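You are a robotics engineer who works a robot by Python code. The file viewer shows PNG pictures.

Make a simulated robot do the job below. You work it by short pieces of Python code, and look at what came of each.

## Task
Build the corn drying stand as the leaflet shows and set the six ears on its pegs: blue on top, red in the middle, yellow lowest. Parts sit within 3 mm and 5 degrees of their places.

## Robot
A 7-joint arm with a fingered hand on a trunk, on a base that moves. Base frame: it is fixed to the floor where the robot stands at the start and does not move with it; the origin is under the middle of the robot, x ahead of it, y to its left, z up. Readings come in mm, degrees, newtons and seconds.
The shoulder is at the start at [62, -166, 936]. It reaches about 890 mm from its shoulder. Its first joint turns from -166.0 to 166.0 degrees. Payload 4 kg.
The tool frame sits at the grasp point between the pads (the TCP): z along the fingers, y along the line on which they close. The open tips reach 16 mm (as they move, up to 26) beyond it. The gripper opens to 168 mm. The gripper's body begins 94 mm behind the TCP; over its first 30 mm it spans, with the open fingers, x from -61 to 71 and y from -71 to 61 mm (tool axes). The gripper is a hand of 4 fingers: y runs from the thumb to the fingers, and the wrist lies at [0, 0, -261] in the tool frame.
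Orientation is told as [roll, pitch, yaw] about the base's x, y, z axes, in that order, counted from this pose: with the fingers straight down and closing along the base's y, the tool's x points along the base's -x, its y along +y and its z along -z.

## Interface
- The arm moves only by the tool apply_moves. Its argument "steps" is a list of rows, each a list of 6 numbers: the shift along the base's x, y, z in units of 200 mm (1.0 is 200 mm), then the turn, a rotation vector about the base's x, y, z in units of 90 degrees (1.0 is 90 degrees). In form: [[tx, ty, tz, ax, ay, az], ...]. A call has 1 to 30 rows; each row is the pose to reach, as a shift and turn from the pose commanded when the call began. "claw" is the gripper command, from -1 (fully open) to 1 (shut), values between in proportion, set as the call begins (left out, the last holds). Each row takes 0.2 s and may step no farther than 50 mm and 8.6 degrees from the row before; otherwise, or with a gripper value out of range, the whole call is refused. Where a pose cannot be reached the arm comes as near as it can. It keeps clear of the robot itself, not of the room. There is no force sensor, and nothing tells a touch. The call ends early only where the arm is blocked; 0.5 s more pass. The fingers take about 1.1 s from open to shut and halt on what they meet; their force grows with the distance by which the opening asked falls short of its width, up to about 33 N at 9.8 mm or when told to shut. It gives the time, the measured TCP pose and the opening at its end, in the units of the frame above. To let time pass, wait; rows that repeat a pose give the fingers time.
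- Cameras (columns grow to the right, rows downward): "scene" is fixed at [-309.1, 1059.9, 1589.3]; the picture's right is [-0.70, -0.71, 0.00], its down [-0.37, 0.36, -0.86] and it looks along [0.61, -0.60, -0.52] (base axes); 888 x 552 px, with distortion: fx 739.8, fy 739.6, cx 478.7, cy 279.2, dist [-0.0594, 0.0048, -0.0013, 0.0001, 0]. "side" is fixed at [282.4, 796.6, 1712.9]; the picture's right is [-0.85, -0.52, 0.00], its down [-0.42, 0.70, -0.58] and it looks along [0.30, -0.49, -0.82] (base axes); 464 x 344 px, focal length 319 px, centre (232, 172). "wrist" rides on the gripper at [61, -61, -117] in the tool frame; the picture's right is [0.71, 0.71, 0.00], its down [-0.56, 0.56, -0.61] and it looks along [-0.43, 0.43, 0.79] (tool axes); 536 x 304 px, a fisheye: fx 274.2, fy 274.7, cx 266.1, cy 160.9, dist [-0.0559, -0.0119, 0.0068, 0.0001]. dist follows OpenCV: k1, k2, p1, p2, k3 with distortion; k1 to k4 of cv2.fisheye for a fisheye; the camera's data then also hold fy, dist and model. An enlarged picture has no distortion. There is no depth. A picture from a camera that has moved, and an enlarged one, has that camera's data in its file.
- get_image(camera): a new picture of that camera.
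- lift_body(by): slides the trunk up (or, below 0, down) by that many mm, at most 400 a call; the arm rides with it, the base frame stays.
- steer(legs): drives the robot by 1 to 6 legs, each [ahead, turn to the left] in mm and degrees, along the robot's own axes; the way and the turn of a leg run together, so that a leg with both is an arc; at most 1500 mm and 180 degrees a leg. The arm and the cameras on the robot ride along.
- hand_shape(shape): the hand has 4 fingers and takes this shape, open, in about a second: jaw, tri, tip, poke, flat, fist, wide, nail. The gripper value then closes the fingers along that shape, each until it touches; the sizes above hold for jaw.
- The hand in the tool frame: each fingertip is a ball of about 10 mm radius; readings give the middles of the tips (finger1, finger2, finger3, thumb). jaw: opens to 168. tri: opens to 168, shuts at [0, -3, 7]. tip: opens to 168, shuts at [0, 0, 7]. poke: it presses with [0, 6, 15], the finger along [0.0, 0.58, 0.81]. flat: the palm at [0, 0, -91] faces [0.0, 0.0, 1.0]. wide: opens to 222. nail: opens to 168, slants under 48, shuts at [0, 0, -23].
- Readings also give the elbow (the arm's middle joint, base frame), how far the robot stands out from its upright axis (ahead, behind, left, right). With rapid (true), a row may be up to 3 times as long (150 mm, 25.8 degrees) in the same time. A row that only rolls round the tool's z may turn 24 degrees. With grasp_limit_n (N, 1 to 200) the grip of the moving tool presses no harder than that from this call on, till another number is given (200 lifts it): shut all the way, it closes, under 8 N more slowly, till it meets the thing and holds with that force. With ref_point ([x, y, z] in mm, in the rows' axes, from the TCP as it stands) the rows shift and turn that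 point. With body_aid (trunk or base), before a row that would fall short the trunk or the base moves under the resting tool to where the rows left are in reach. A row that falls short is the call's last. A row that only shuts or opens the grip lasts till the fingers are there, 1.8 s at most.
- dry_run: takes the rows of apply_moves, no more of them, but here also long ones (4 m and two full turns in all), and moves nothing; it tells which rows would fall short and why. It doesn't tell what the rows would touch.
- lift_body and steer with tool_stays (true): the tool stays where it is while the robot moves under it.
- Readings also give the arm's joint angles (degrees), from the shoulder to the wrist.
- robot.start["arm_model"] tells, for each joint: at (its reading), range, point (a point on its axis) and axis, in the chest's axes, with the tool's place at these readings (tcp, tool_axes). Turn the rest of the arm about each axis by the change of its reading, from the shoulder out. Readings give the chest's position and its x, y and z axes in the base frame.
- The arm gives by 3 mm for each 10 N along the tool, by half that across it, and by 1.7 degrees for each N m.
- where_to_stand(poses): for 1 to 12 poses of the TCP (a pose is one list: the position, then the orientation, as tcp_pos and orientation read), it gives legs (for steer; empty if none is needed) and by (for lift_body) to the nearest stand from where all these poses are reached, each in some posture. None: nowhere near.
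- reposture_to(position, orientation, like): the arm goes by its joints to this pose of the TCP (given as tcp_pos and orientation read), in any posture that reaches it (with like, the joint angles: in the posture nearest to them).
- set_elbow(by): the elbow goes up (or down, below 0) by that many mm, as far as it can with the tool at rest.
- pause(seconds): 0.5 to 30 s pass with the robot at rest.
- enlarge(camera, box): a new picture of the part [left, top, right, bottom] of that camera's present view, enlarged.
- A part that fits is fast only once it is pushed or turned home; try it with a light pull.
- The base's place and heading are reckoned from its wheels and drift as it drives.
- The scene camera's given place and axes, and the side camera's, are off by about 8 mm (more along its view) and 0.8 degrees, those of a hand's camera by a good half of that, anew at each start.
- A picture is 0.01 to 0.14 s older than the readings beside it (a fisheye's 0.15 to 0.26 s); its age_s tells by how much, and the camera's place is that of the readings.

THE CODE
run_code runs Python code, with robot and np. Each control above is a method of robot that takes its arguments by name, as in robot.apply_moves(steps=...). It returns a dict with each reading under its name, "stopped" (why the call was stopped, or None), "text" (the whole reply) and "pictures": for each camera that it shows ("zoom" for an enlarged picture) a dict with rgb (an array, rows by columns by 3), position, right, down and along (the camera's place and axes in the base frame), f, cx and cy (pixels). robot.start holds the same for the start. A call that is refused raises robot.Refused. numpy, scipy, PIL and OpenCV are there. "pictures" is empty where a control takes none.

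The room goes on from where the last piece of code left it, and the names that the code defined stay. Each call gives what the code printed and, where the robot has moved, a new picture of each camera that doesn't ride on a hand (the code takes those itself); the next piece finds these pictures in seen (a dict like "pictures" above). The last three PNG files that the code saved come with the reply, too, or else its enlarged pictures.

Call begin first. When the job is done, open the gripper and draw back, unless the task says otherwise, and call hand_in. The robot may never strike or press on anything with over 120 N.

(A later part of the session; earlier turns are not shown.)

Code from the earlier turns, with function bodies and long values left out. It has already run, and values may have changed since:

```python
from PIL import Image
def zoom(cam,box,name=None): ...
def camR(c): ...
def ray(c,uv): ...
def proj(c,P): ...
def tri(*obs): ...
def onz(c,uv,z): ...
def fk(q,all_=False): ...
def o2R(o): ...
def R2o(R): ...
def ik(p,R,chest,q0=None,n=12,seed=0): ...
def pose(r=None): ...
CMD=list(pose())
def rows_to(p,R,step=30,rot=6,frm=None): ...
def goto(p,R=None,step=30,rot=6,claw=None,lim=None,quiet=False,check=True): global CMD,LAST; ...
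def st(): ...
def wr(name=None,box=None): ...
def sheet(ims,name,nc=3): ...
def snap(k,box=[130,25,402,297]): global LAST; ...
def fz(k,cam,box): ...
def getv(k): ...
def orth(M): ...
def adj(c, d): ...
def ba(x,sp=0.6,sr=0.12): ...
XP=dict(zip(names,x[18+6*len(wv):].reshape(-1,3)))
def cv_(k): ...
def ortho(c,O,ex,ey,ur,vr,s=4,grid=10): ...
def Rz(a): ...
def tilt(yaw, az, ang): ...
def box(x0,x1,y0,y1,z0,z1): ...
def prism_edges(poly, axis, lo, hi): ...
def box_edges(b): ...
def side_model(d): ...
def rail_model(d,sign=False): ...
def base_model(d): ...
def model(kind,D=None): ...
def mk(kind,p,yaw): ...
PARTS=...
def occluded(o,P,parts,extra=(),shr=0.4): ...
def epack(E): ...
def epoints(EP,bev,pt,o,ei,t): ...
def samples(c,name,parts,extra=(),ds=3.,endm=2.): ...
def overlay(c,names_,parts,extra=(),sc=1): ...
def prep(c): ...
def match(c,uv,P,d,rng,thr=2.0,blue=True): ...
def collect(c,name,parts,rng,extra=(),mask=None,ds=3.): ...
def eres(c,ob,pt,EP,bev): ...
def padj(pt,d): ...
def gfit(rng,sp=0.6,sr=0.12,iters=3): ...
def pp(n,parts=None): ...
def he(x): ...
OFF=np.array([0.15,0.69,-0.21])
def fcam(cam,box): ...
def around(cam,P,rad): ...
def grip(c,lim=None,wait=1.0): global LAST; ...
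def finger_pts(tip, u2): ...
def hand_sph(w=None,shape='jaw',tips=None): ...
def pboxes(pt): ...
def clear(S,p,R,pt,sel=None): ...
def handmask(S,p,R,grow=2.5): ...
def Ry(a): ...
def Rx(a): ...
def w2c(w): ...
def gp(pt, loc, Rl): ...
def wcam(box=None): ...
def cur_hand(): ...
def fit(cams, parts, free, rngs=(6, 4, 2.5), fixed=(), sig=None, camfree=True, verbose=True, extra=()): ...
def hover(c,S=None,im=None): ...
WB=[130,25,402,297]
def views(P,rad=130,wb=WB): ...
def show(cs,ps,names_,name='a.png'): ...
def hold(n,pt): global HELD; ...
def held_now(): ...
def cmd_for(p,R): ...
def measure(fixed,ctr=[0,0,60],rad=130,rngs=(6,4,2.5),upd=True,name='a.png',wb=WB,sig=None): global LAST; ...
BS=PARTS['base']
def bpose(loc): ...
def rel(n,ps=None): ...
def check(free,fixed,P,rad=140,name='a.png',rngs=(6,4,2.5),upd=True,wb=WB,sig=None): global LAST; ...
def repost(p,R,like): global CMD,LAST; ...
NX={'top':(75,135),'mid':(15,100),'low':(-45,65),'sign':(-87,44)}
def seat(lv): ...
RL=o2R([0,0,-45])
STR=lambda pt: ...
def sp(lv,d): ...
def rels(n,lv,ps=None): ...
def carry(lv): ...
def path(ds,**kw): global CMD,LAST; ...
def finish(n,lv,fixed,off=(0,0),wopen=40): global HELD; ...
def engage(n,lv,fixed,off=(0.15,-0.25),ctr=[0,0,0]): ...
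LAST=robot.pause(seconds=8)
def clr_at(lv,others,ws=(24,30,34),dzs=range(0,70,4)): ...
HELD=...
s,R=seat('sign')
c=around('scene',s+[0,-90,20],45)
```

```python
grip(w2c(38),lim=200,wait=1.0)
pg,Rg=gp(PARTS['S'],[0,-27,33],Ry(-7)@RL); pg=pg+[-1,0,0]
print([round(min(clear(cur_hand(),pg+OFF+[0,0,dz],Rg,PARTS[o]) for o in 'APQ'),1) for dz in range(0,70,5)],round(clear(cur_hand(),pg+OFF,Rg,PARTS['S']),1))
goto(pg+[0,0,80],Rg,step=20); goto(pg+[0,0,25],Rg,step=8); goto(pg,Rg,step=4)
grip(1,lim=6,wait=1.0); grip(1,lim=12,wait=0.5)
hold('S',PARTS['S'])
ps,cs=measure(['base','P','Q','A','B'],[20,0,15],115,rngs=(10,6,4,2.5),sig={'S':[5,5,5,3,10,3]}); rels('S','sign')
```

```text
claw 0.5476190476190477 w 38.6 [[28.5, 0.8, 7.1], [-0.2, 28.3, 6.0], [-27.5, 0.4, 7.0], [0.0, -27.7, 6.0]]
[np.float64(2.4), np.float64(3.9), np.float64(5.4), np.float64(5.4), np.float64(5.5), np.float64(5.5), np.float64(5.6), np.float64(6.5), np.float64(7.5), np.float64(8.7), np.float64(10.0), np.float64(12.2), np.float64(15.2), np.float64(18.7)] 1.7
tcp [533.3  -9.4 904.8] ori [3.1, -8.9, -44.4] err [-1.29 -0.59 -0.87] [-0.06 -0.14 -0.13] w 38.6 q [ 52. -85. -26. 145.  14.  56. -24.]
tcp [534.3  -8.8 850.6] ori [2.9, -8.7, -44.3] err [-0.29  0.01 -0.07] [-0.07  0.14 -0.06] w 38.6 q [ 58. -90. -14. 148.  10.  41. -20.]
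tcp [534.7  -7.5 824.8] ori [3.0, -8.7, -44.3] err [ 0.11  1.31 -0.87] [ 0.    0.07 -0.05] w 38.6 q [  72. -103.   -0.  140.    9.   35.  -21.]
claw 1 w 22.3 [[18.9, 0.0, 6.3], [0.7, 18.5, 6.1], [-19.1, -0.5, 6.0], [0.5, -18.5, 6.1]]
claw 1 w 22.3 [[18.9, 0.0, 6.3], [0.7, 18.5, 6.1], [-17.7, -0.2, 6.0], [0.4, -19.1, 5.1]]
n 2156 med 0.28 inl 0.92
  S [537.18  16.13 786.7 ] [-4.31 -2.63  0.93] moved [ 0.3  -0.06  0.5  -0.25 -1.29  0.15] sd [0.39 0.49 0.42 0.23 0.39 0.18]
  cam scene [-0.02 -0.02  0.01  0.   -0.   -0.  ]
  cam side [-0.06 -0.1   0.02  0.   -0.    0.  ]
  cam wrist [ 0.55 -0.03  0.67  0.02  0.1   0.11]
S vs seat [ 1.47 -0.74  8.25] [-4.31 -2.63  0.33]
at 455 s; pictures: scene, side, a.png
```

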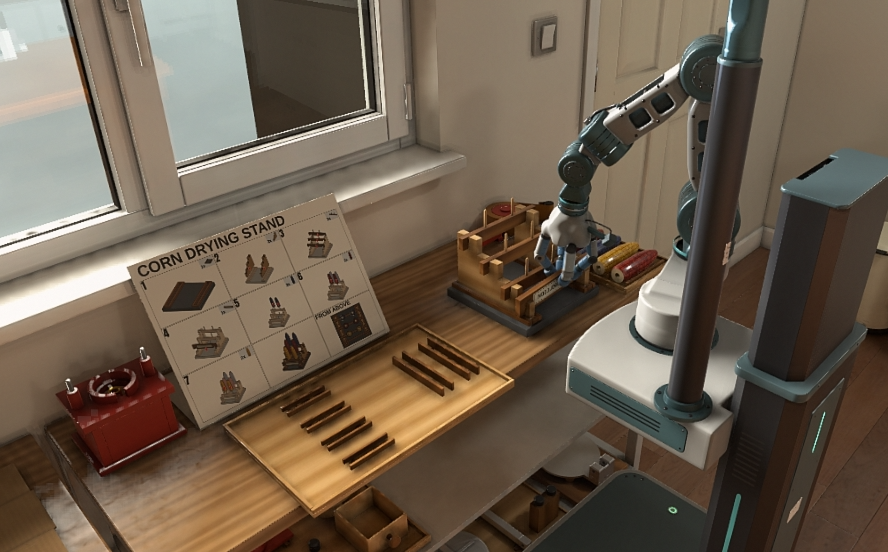

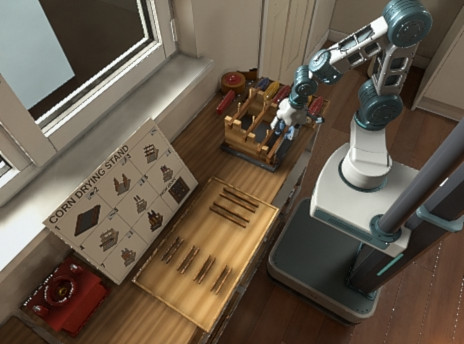

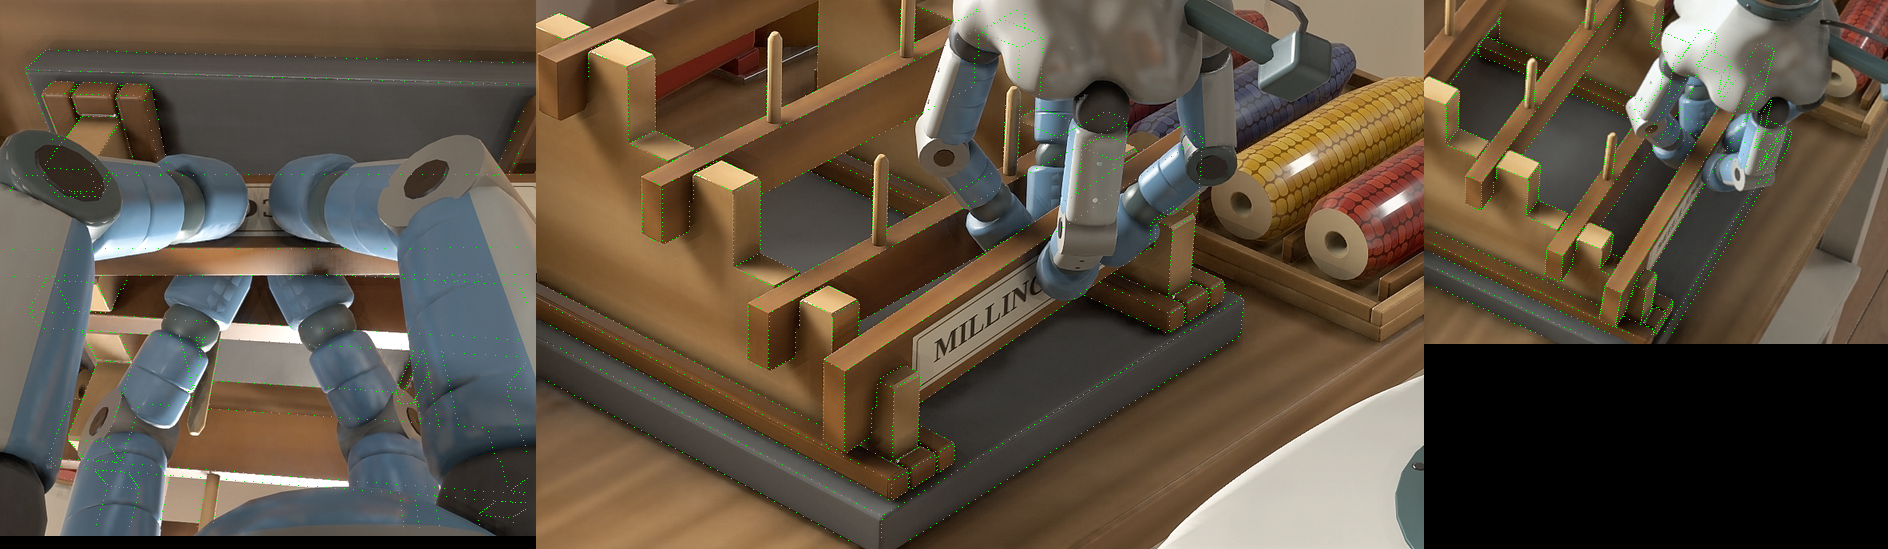

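```python
goto(*cmd_for(*sp('sign',[0.3,-0.2,17.5])),step=1,rot=0.5)
ps,cs=measure(['base','P','Q','A','B'],[20,0,15],115,rngs=(10,6,4,2.5),sig={'S':[5,5,5,3,10,3]},name=None); l,a=rels('S','sign')
assert abs(a[0])<1.5
goto(*cmd_for(*sp('sign',[0.2,-0.2,16.5])),step=1)
ps,cs=measure(['base','P','Q','A','B'],[20,0,15],115,rngs=(4,2.5),name=None); l,a=rels('S','sign')
goto(*cmd_for(*sp('sign',[0.2,-0.2,10])),step=1)
ps,cs=measure(['base','P','Q','A','B'],[20,0,15],115,rngs=(9,5,2.5),upd=False); l,a=rels('S','sign',ps)
```

```text
tcp [535.2  -9.7 832.4] ori [4.2, -3.9, -44.3] err [ 0.12  1.4  -0.68] [-0.06 -0.02  0.32] w 21.7 q [  80. -102.    3.  134.    2.   38.  -25.]
n 1932 med 0.55 inl 0.70
  S [535.6   18.81 798.41] [-1.8  -2.93  0.76] moved [-0.4   2.16  2.46 -1.77 -2.95  0.11] sd [0.43 0.6  0.53 0.28 0.55 0.15]
  cam scene [ 0.01  0.05  0.08 -0.   -0.   -0.  ]
  cam side [ 0.62  0.19  0.04 -0.    0.    0.  ]
  cam wrist [ 0.94  0.04  1.14 -0.01  0.26 -0.03]
S vs seat [-0.08  1.96 19.96] [-1.8  -2.93  0.15]
Traceback (most recent call last):
  File "code63", line 4, in <module>
    assert abs(a[0])<1.5
           ^^^^^^^^^^^^^
AssertionError
at 458 s; pictures: scene, side, 802_zoom.png, 803_zoom.png, 804_zoom.png
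```

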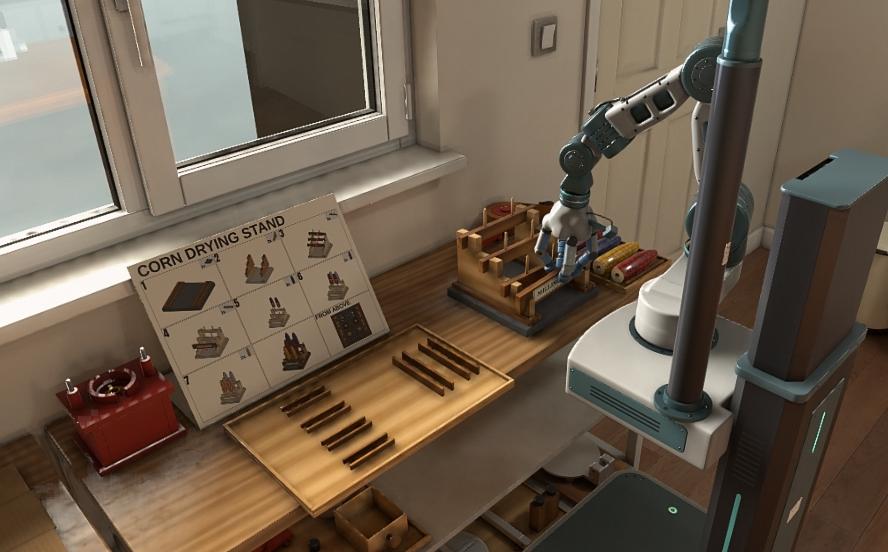

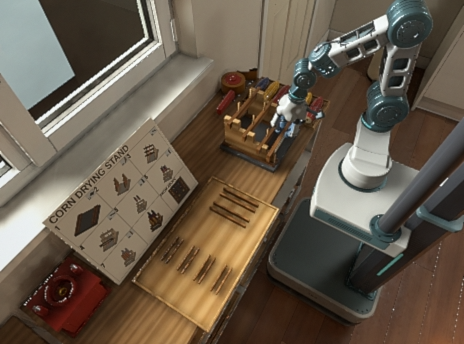

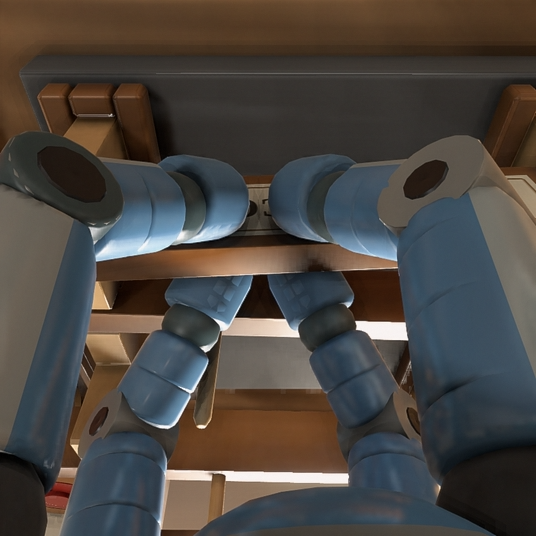

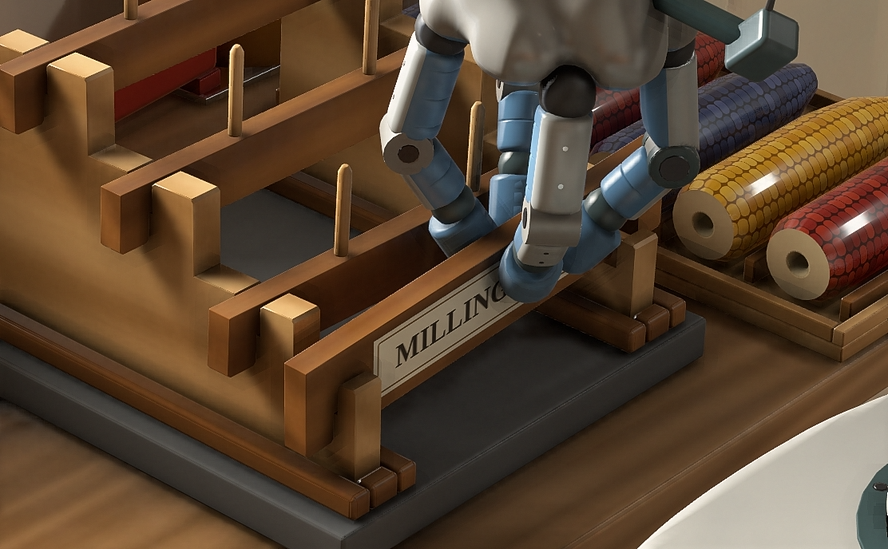

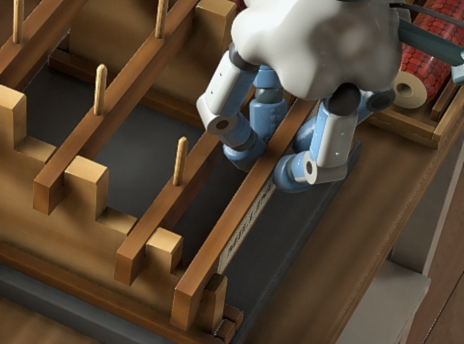

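```python
SAVE={k:dict(v) for k,v in PARTS.items()}
s,R=seat('sign'); SEATS={lv:seat(lv) for lv in NX}
def seat(lv): return SEATS[lv]
tmp=dict(PARTS); tmp['S']={**PARTS['S'],'p':s+[0,0,14],'R':R@Rx(-4)}; tmp['Q']={**PARTS['Q'],'p':PARTS['Q']['p']+[0,0,2.5],'R':PARTS['Q']['R']@Ry(1.4)}
tmp['A']={**PARTS['A'],'p':PARTS['A']['p']+[0.5,0,1.8],'R':PARTS['A']['R']@Rx(1.1)}
cs=views(BS['p']+[-20,0,60],135)
ps,cs=fit(cs,tmp,['S','Q','A','B','C','P'],fixed=['base'],rngs=(12,8,5,3,2.5))
for n,lv in [('S','sign'),('A','low'),('B','mid'),('C','top')]: rels(n,lv,ps)
rel('P',ps);rel('Q',ps); show(cs,ps,['S','Q','A','B','C','P','base'])
```

```text
n 2872 med 0.28 inl 0.92
  S [537.76  15.16 792.19] [-3.82 -1.22  0.71] moved [ 2.05 -1.69 -0.27  0.19 -1.22  0.11] sd [0.46 0.59 0.49 0.23 0.46 0.16]
  Q [621.57 107.63 765.39] [1.02 1.92 0.96] moved [-0.13 -0.34  0.66  0.82  0.37  0.04] sd [0.49 0.66 0.38 0.36 0.22 0.15]
  A [578.94  15.89 801.98] [1.26 0.61 0.15] moved [ 0.37 -1.19  0.71  0.13  0.1  -0.52] sd [0.47 0.4  0.41 0.26 0.52 0.19]
  B [639.48  16.36 835.85] [ 0.81  0.5  -0.13] moved [ 1.23 -1.11  1.57  0.72 -0.04 -0.77] sd [0.41 0.53 0.38 0.19 0.46 0.14]
  C [700.    16.91 869.85] [ 0.35  0.46 -0.43] moved [ 1.88 -1.34  0.4   0.3   0.   -1.06] sd [0.47 0.56 0.4  0.15 0.47 0.14]
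  P [624.31 -72.77 761.91] [0.78 0.08 0.85] moved [ 0.71 -0.93 -0.27  0.59 -0.08  0.2 ] sd [0.61 0.85 0.42 0.5  0.28 0.23]
  cam scene [ 0.    0.03 -0.01 -0.   -0.   -0.  ]
  cam side [-0.04 -0.18  0.02  0.   -0.    0.  ]
  cam wrist [ 0.81 -0.11  1.45  0.01  0.22 -0.01]
S vs seat [ 2.03 -1.71 13.73] [-3.82 -1.22  0.11]
A vs seat [ 1.16 -1.47  2.64] [ 1.26  0.61 -0.46]
B vs seat [ 1.61 -1.68  1.69] [ 0.81  0.5  -0.74]
C vs seat [ 2.02 -1.82  0.87] [ 0.35  0.46 -1.04]
P in base [  0.38 -90.97  -1.16] [0.78 0.08 0.09]
Q in base [ 0.03 89.46  2.32] [1.02 1.92 0.2 ]
at 458 s; pictures: a.png
```

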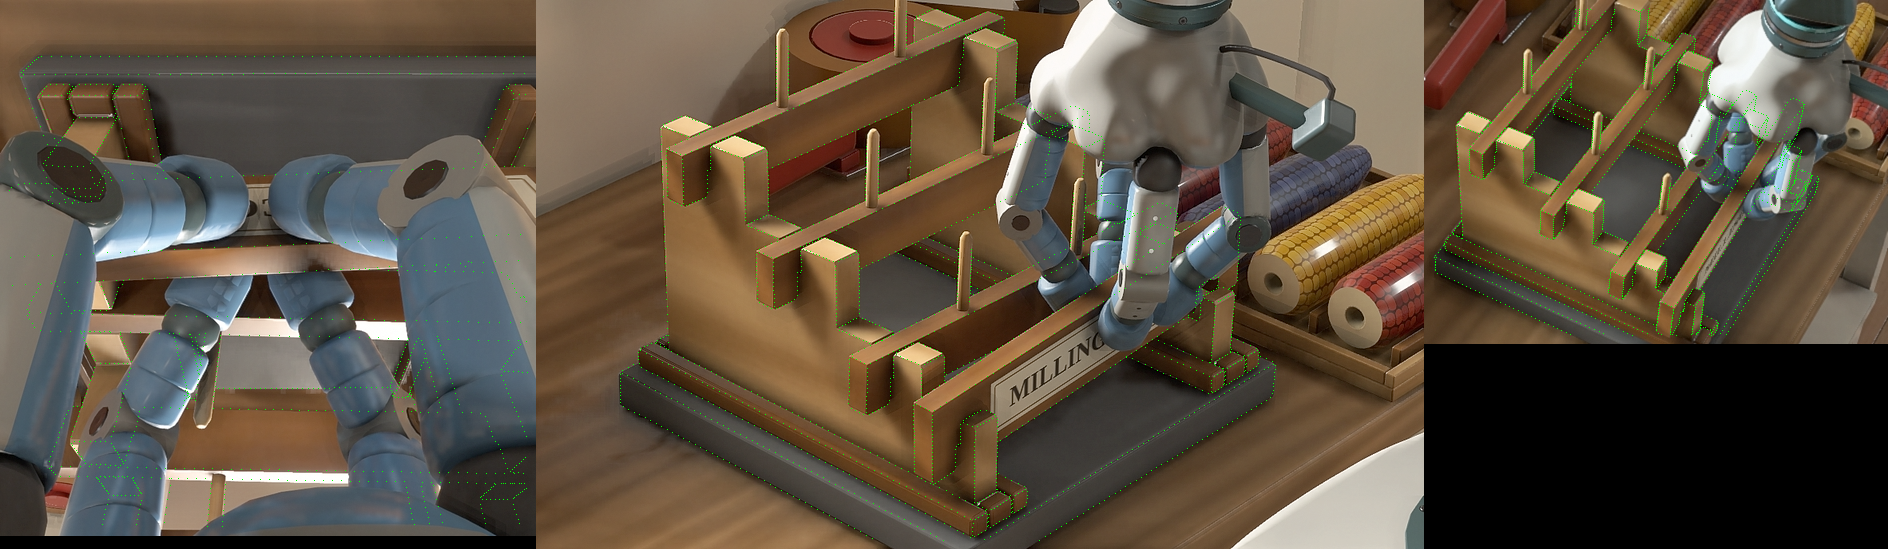

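```python
for n in ps: PARTS[n]=ps[n]
hold('S',ps['S'])
def full(rngs=(8,5,3,2.5),name='a.png',ctr=[-20,0,60],names_=['S','Q','A','B','C','P'],wb=WB):
    global LAST
    LAST=robot.pause(seconds=0.5)
    if HELD: held_now()
    cs=views(BS['p']+ctr,135,wb); ps,cs=fit(cs,PARTS,names_,fixed=['base'],rngs=rngs,verbose=False)
    for n in names_: PARTS[n]=ps[n]
    for n,lv in [('S','sign'),('A','low'),('B','mid'),('C','top')]: rels(n,lv)
    rel('P');rel('Q')
    if name: show(cs,ps,names_+['base'],name)
    return ps,cs
path([[-.2,.5,-1],[-.4,1,-2],[-.6,1.5,-3],[-.8,2.0,-3.3],[-.8,2.2,-3.3]])
PARTS['Q']={**PARTS['Q'],'p':PARTS['Q']['p']+[0,0,-1.5],'R':PARTS['Q']['R']@Ry(-1)}
ps,cs=full(); hold('S',ps['S'])
```

```text
tcp [534.8  -9.3 830. ] ori [4.3, -3.8, -44.4] err [ 0.52 -0.4   0.22] [ 0.08 -0.02  0.22] w 21.0 q [  80. -102.    3.  135.    2.   37.  -25.]
S vs seat [ 0.75 -0.15 13.35] [-1.4  -2.1  -0.09]
A vs seat [ 0.13 -0.22  0.18] [-0.06  0.18  0.2 ]
B vs seat [ 0.01 -0.74  0.11] [-0.01  0.56  0.24]
C vs seat [-0.4  -0.44  0.36] [0.04 0.38 0.28]
P in base [ -0.26 -90.12  -0.78] [0.22 0.23 0.02]
Q in base [-0.11 89.8  -1.  ] [ 0.22  0.16 -0.05]
at 460 s; pictures: scene, side, a.png
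```

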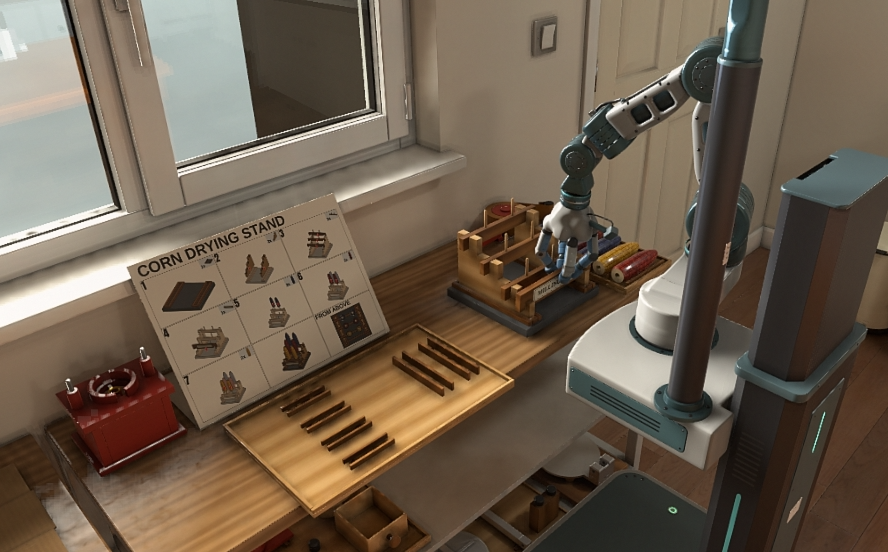

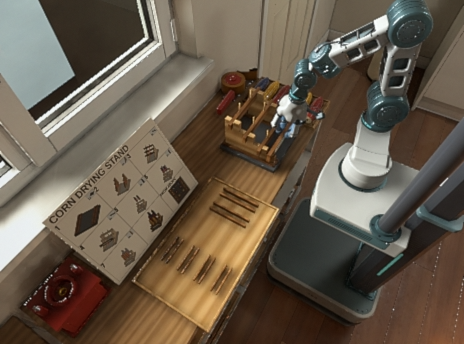

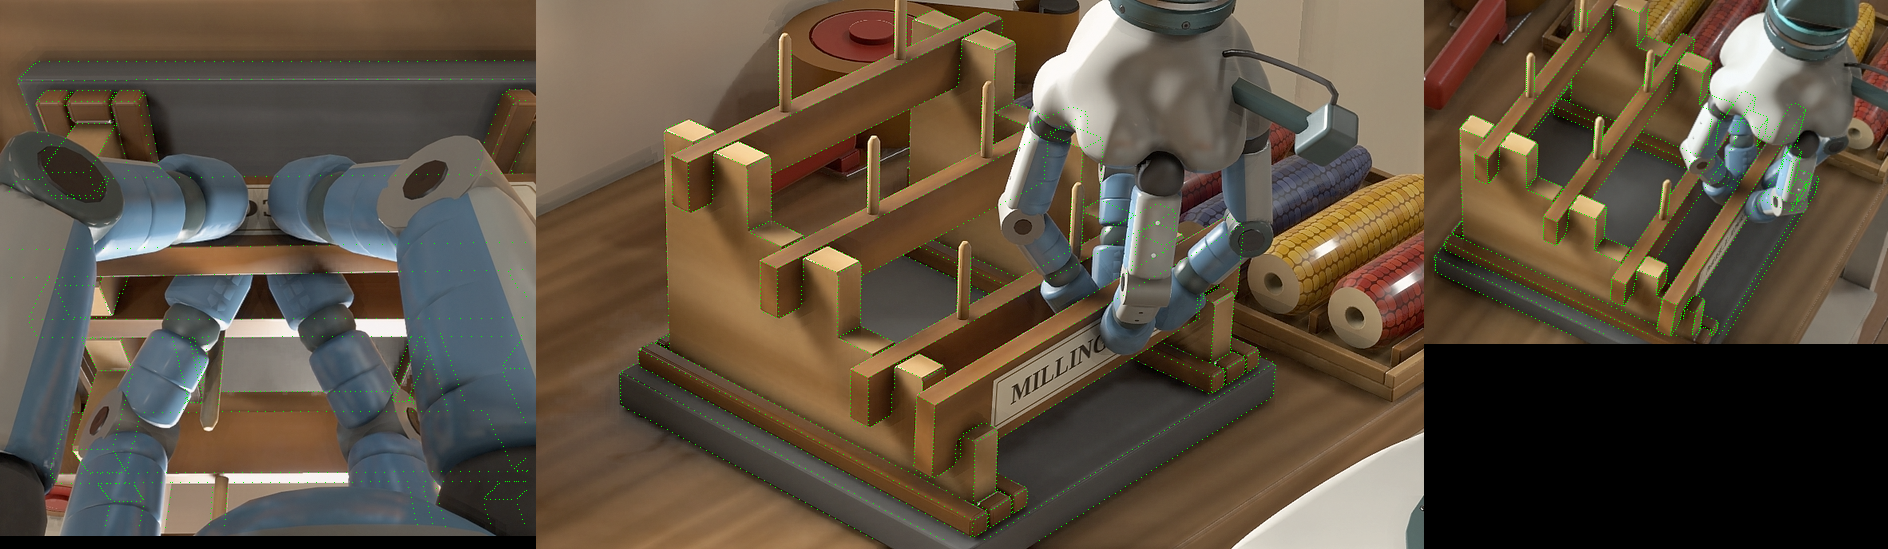

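```python
goto(*cmd_for(*sp('sign',[0.2,0.0,13.0])),step=1,rot=0.7)
goto(*cmd_for(*sp('sign',[0.2,0.0,8])),step=1)
ps,cs=full()
```

```text
tcp [534.7  -8.6 829.2] ori [3.7, -1.7, -44.3] err [-0.46  1.07  0.34] [-0.25 -0.21  0.18] w 21.0 q [  80. -100.    4.  133.   -0.   39.  -26.]
tcp [534.2 -10.3 823.6] ori [3.7, -1.7, -44.3] err [-0.96 -0.63 -0.26] [-0.25 -0.21  0.18] w 20.9 q [  80. -100.    5.  134.   -0.   37.  -26.]
S vs seat [0.48 0.06 7.1 ] [-0.46  0.01 -0.06]
A vs seat [ 0.12 -0.37  0.15] [-0.12  0.38  0.15]
B vs seat [ 0.01 -0.7   0.17] [-0.02  0.57  0.24]
C vs seat [-0.39 -0.36  0.38] [0.04 0.4  0.25]
P in base [ -0.   -90.29  -0.95] [ 0.23  0.17 -0.04]
Q in base [-0.22 89.99 -0.89] [ 0.24  0.22 -0.07]
at 463 s; pictures: scene, side, a.png
```

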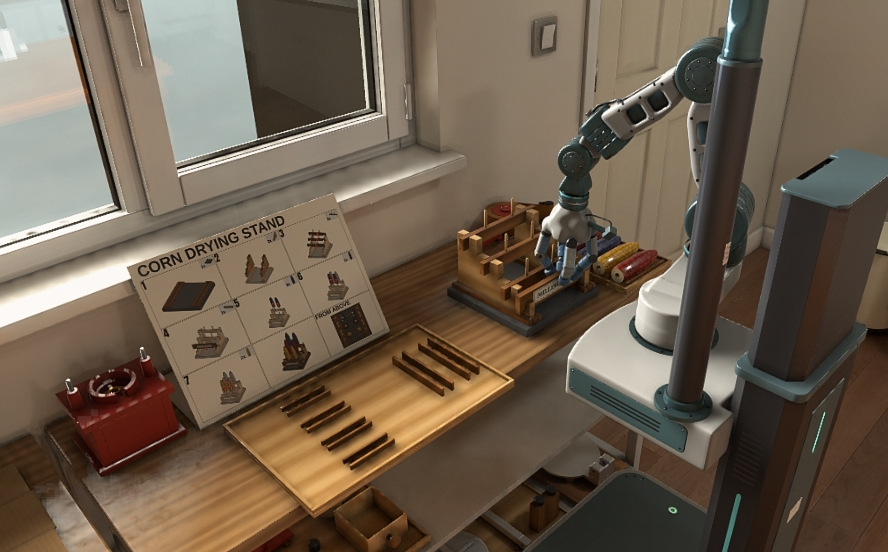

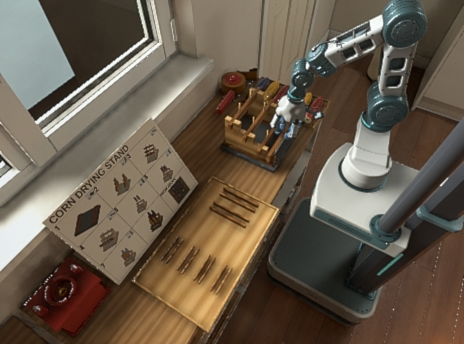

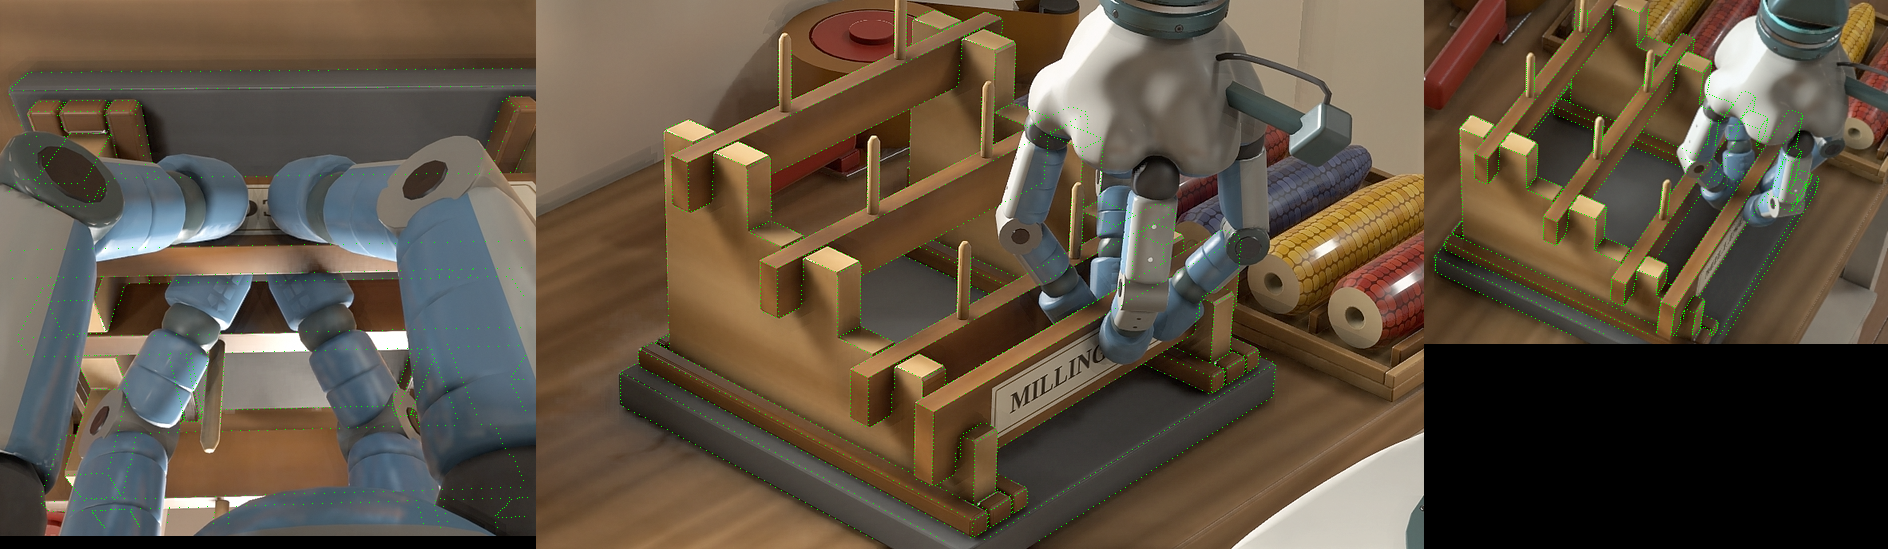

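```python
hold('S',ps['S'])
goto(*cmd_for(*sp('sign',[0.2,0.0,-1.5])),step=1.2)
ps,cs=full(name=None)
goto(CMD[0]+[0,0,1.3],step=1)
HELD=None
grip(w2c(36),lim=6,wait=1.5)
goto(CMD[0]+[-1,0,0],step=1)
print([round(min(clear(cur_hand(),CMD[0]+OFF+[0,0,dz],CMD[1],PARTS[o]) for o in 'APQ'),1) for dz in range(0,70,5)],round(clear(cur_hand(),CMD[0]+OFF,CMD[1],PARTS['S']),1),LAST['fingertips'])
goto(CMD[0]+[0,0,5],step=1.5)
ps,cs=full()
```

```text
tcp [536.3 -10.1 815.8] ori [4.2, -1.5, -44.4] err [ 1.4  -0.06  0.75] [-0.22 -0.41  0.03] w 21.3 q [ 80. -99.   6. 134.  -1.  36. -26.]
S vs seat [0.41 0.28 0.38] [0.   0.47 0.03]
A vs seat [ 0.13 -0.21  0.05] [-0.    0.3   0.19]
B vs seat [ 0.03 -0.72  0.03] [0.02 0.59 0.24]
C vs seat [-0.45 -0.33  0.39] [0.04 0.39 0.24]
P in base [  0.04 -90.3   -1.01] [ 0.17  0.08 -0.03]
Q in base [-0.23 90.   -0.91] [ 0.27  0.21 -0.06]
tcp [536.4 -10.2 815.7] ori [4.1, -1.3, -44.3] err [ 1.5  -0.16 -0.65] [-0.15 -0.19  0.13] w 22.4 q [ 80. -99.   6. 134.  -1.  36. -26.]
claw 0.5714285714285714 w 37.9 [[28.1, -0.3, 6.0], [0.1, 28.5, 5.5], [-28.1, 0.7, 6.1], [0.0, -28.1, 6.0]]
tcp [534.5  -8.9 817. ] ori [4.3, -1.3, -44.4] err [0.6  1.14 0.65] [-0.01 -0.33  0.03] w 38.0 q [ 80. -99.   6. 134.  -1.  36. -26.]
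[np.float64(-0.0), np.float64(0.3), np.float64(2.1), np.float64(4.0), np.float64(5.5), np.float64(5.5), np.float64(5.5), np.float64(5.6), np.float64(5.6), np.float64(5.8), np.float64(6.6), np.float64(7.9), np.float64(9.4), np.float64(11.2)] 0.7 [[28.1, -0.3, 6.0], [0.1, 28.5, 5.5], [-28.1, 0.7, 6.1], [0.0, -28.1, 6.0]]
tcp [534.5 -10.2 821. ] ori [4.1, -1.3, -44.3] err [ 0.6  -0.16 -0.35] [-0.15 -0.19  0.13] w 37.8 q [ 80. -99.   5. 134.  -1.  37. -26.]
S vs seat [ 0.75 -0.05  0.58] [-0.03  0.68  0.33]
A vs seat [ 0.68 -0.43  0.28] [-0.03  0.28  0.47]
B vs seat [ 0.45 -0.63  0.25] [-0.03  0.47  0.51]
C vs seat [-0.05 -0.2   0.5 ] [0.04 0.39 0.52]
P in base [  1.29 -90.9   -1.12] [-0.06 -0.    0.05]
Q in base [-0.19 90.01 -0.87] [0.33 0.21 0.03]
at 471 s; pictures: scene, side, a.png
```

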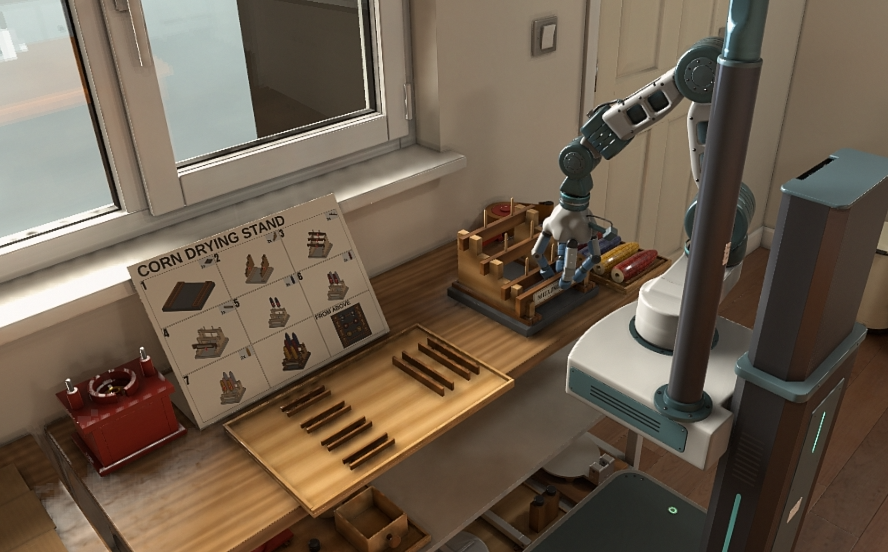

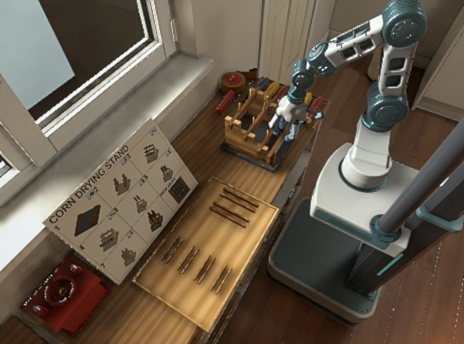

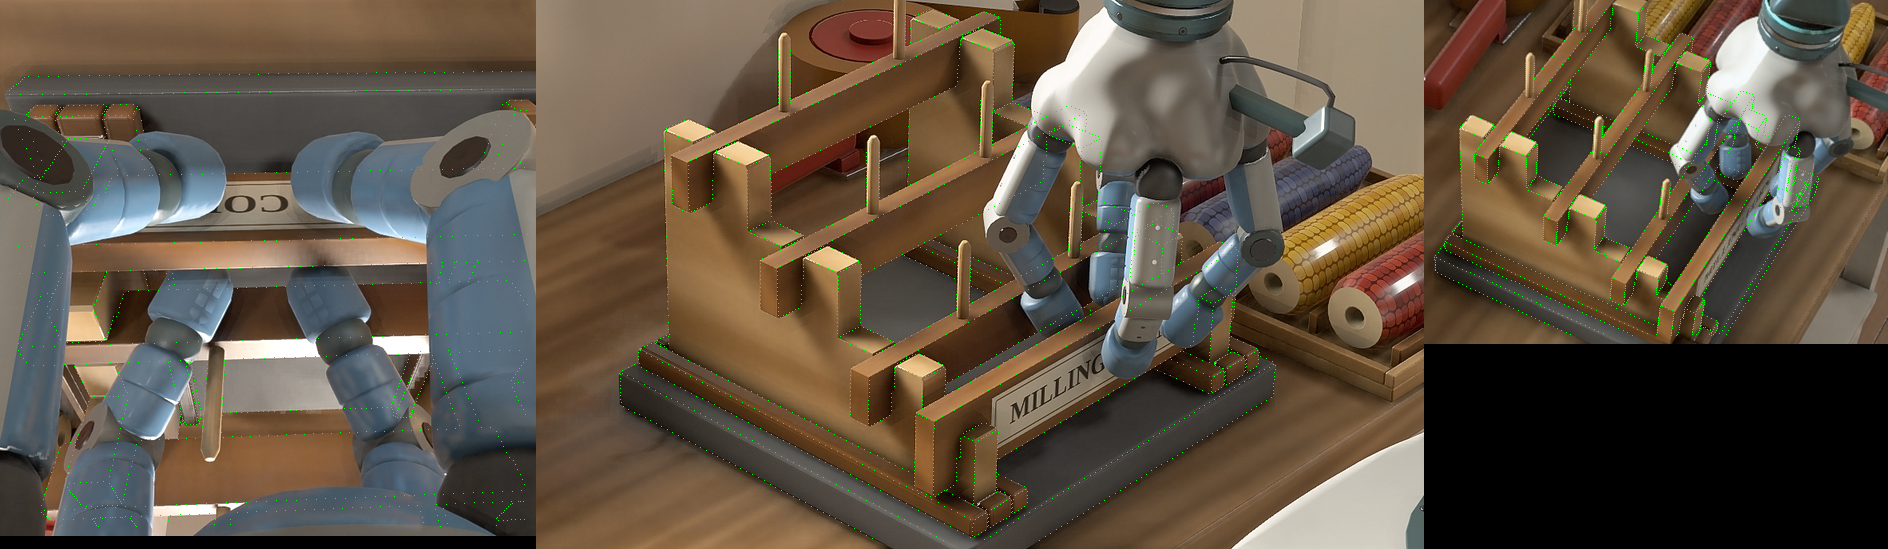

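```python
goto(CMD[0]+[0.7,0,20],step=3); goto(CMD[0]+[-3,0,70],step=8); goto([570,17,1010],o2R([0,0,-45]))
grip(-1,lim=200,wait=0.5)
ps,cs=check(['base','A','B','C','S','P','Q'],[],BS['p']+[0,0,70],135,wb=[130,0,402,250])
BS=PARTS['base']
def report():
    for n in ['P','Q','A','B','C','S']: rel(n)
report()
```

```text
tcp [533.5  -8.4 840.7] ori [4.2, -1.3, -44.3] err [-1.1   1.64 -0.65] [-0.08 -0.26  0.13] w 37.8 q [ 80. -99.   2. 133.  -1.  41. -26.]
tcp [531.4  -9.9 912. ] ori [4.2, -1.3, -44.3] err [-0.2   0.14  0.65] [-0.08 -0.26  0.13] w 37.8 q [ 79. -98.  -8. 127.  -1.  56. -25.]
tcp [ 570.    19.  1009.4] ori [0.0, -0.1, -45.0] err [ 0.   2.  -0.6] [-0.07 -0.07  0.  ] w 37.8 q [ 67. -90.  -5. 104.   0.  81. -22.]
claw -1 w 168.0 [[93.1, 0.1, 6.6], [0.5, 93.0, 6.7], [-93.1, 0.6, 6.8], [0.1, -93.8, 6.8]]
n 4630 med 0.26 inl 0.92
  base [622.23  18.35 763.46] [-0.01 -0.01  0.83] moved [-0.49  0.17  0.39 -0.01 -0.01  0.07] sd [0.31 0.42 0.39 0.07 0.09 0.07]
  A [578.19  17.06 799.79] [0.08 0.56 1.09] moved [-0.25  0.14  0.17  0.1   0.29  0.01] sd [0.34 0.41 0.39 0.14 0.32 0.09]
  B [638.07  17.72 834.73] [0.03 0.5  1.11] moved [-0.24  0.32  0.31  0.06  0.03 -0.01] sd [0.37 0.4  0.39 0.15 0.36 0.1 ]
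  C [697.8   18.63 869.78] [0.04 0.43 1.14] moved [-0.11  0.12  0.29 -0.01  0.04  0.01] sd [0.42 0.41 0.39 0.13 0.41 0.13]
  S [536.21  17.17 779.56] [0.   0.47 0.96] moved [-0.25  0.37  0.52  0.04 -0.21  0.02] sd [0.33 0.45 0.4  0.14 0.29 0.07]
  P [624.42 -71.97 762.39] [0.17 0.23 0.69] moved [-0.79  0.72  0.44  0.23  0.24 -0.12] sd [0.42 0.68 0.39 0.34 0.19 0.18]
  Q [621.05 108.39 762.62] [0.27 0.19 0.76] moved [-0.29  0.21  0.41 -0.06 -0.02 -0.03] sd [0.35 0.49 0.36 0.22 0.13 0.12]
  cam scene [-0.01 -0.14  0.    0.   -0.   -0.  ]
  cam side [ 0.12 -0.06 -0.02  0.    0.    0.  ]
  cam wrist [ 0.37 -0.25  0.45 -0.05  0.18  0.06]
P in base [  0.88 -90.35  -1.09] [ 0.18  0.24 -0.14]
Q in base [ 0.12 90.05 -0.82] [ 0.28  0.2  -0.07]
A in base [-44.05  -0.66  36.33] [0.09 0.57 0.26]
B in base [15.84 -0.88 71.27] [0.04 0.5  0.28]
C in base [ 75.58  -0.85 106.31] [0.05 0.43 0.31]
S in base [-86.03   0.06  16.11] [0.02 0.48 0.13]
at 479 s; pictures: scene, side, a.png
```

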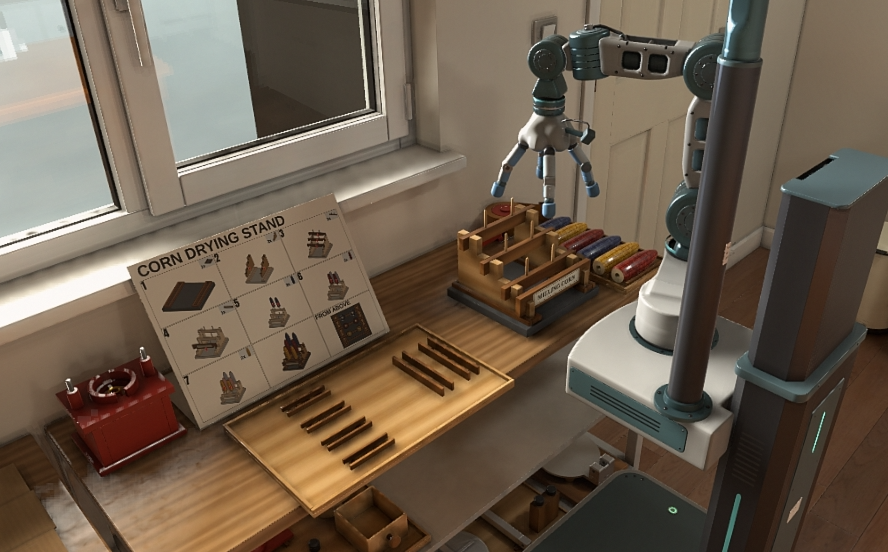

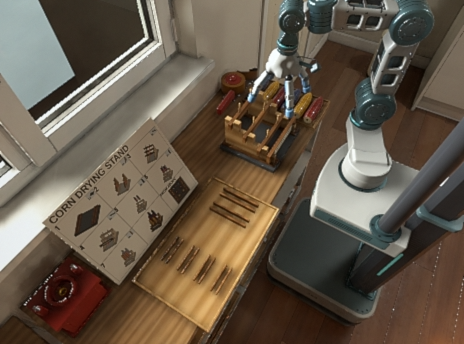

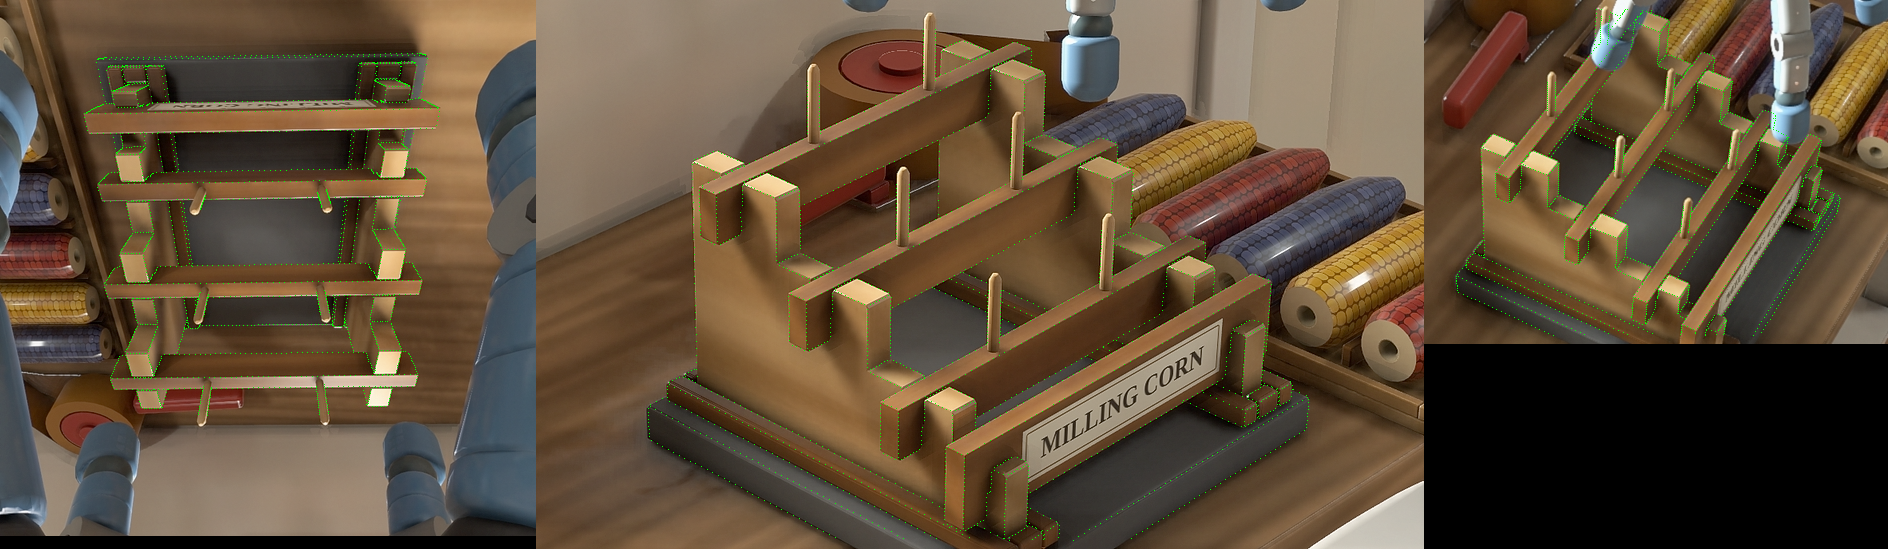

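```python
eax=Rz(0.95)@[0,-1,0]
def earview(c,P0,ax,s=6):
    v=c['position']-P0; v=v-ax*(v@ax); v/=np.linalg.norm(v); return ortho(c,P0,ax,np.cross(v,ax),(-15,175),(-32,32),s=s,grid=5)
a=earview(cv_('e1'),XP['E3'],eax); b=earview(cv_('e1'),XP['E4'],eax); c_=earview(cv_('Se'),XP['E1'],eax)
Image.fromarray(np.vstack([a,b,c_])).save('a.png')
exx=Rz(.95)@[1,0,0]
a=ortho(cv_('Se'),XP['E2'],exx,[0,0,1],(-90,90),(-35,30),s=8,grid=5); b=ortho(cv_('t2'),XP['E3'],exx,[0,0,1],(-90,90),(-35,30),s=8,grid=5)
Image.fromarray(np.vstack([a,b])).save('b.png')
```

```text
at 479 s; pictures: a.png, b.png
```

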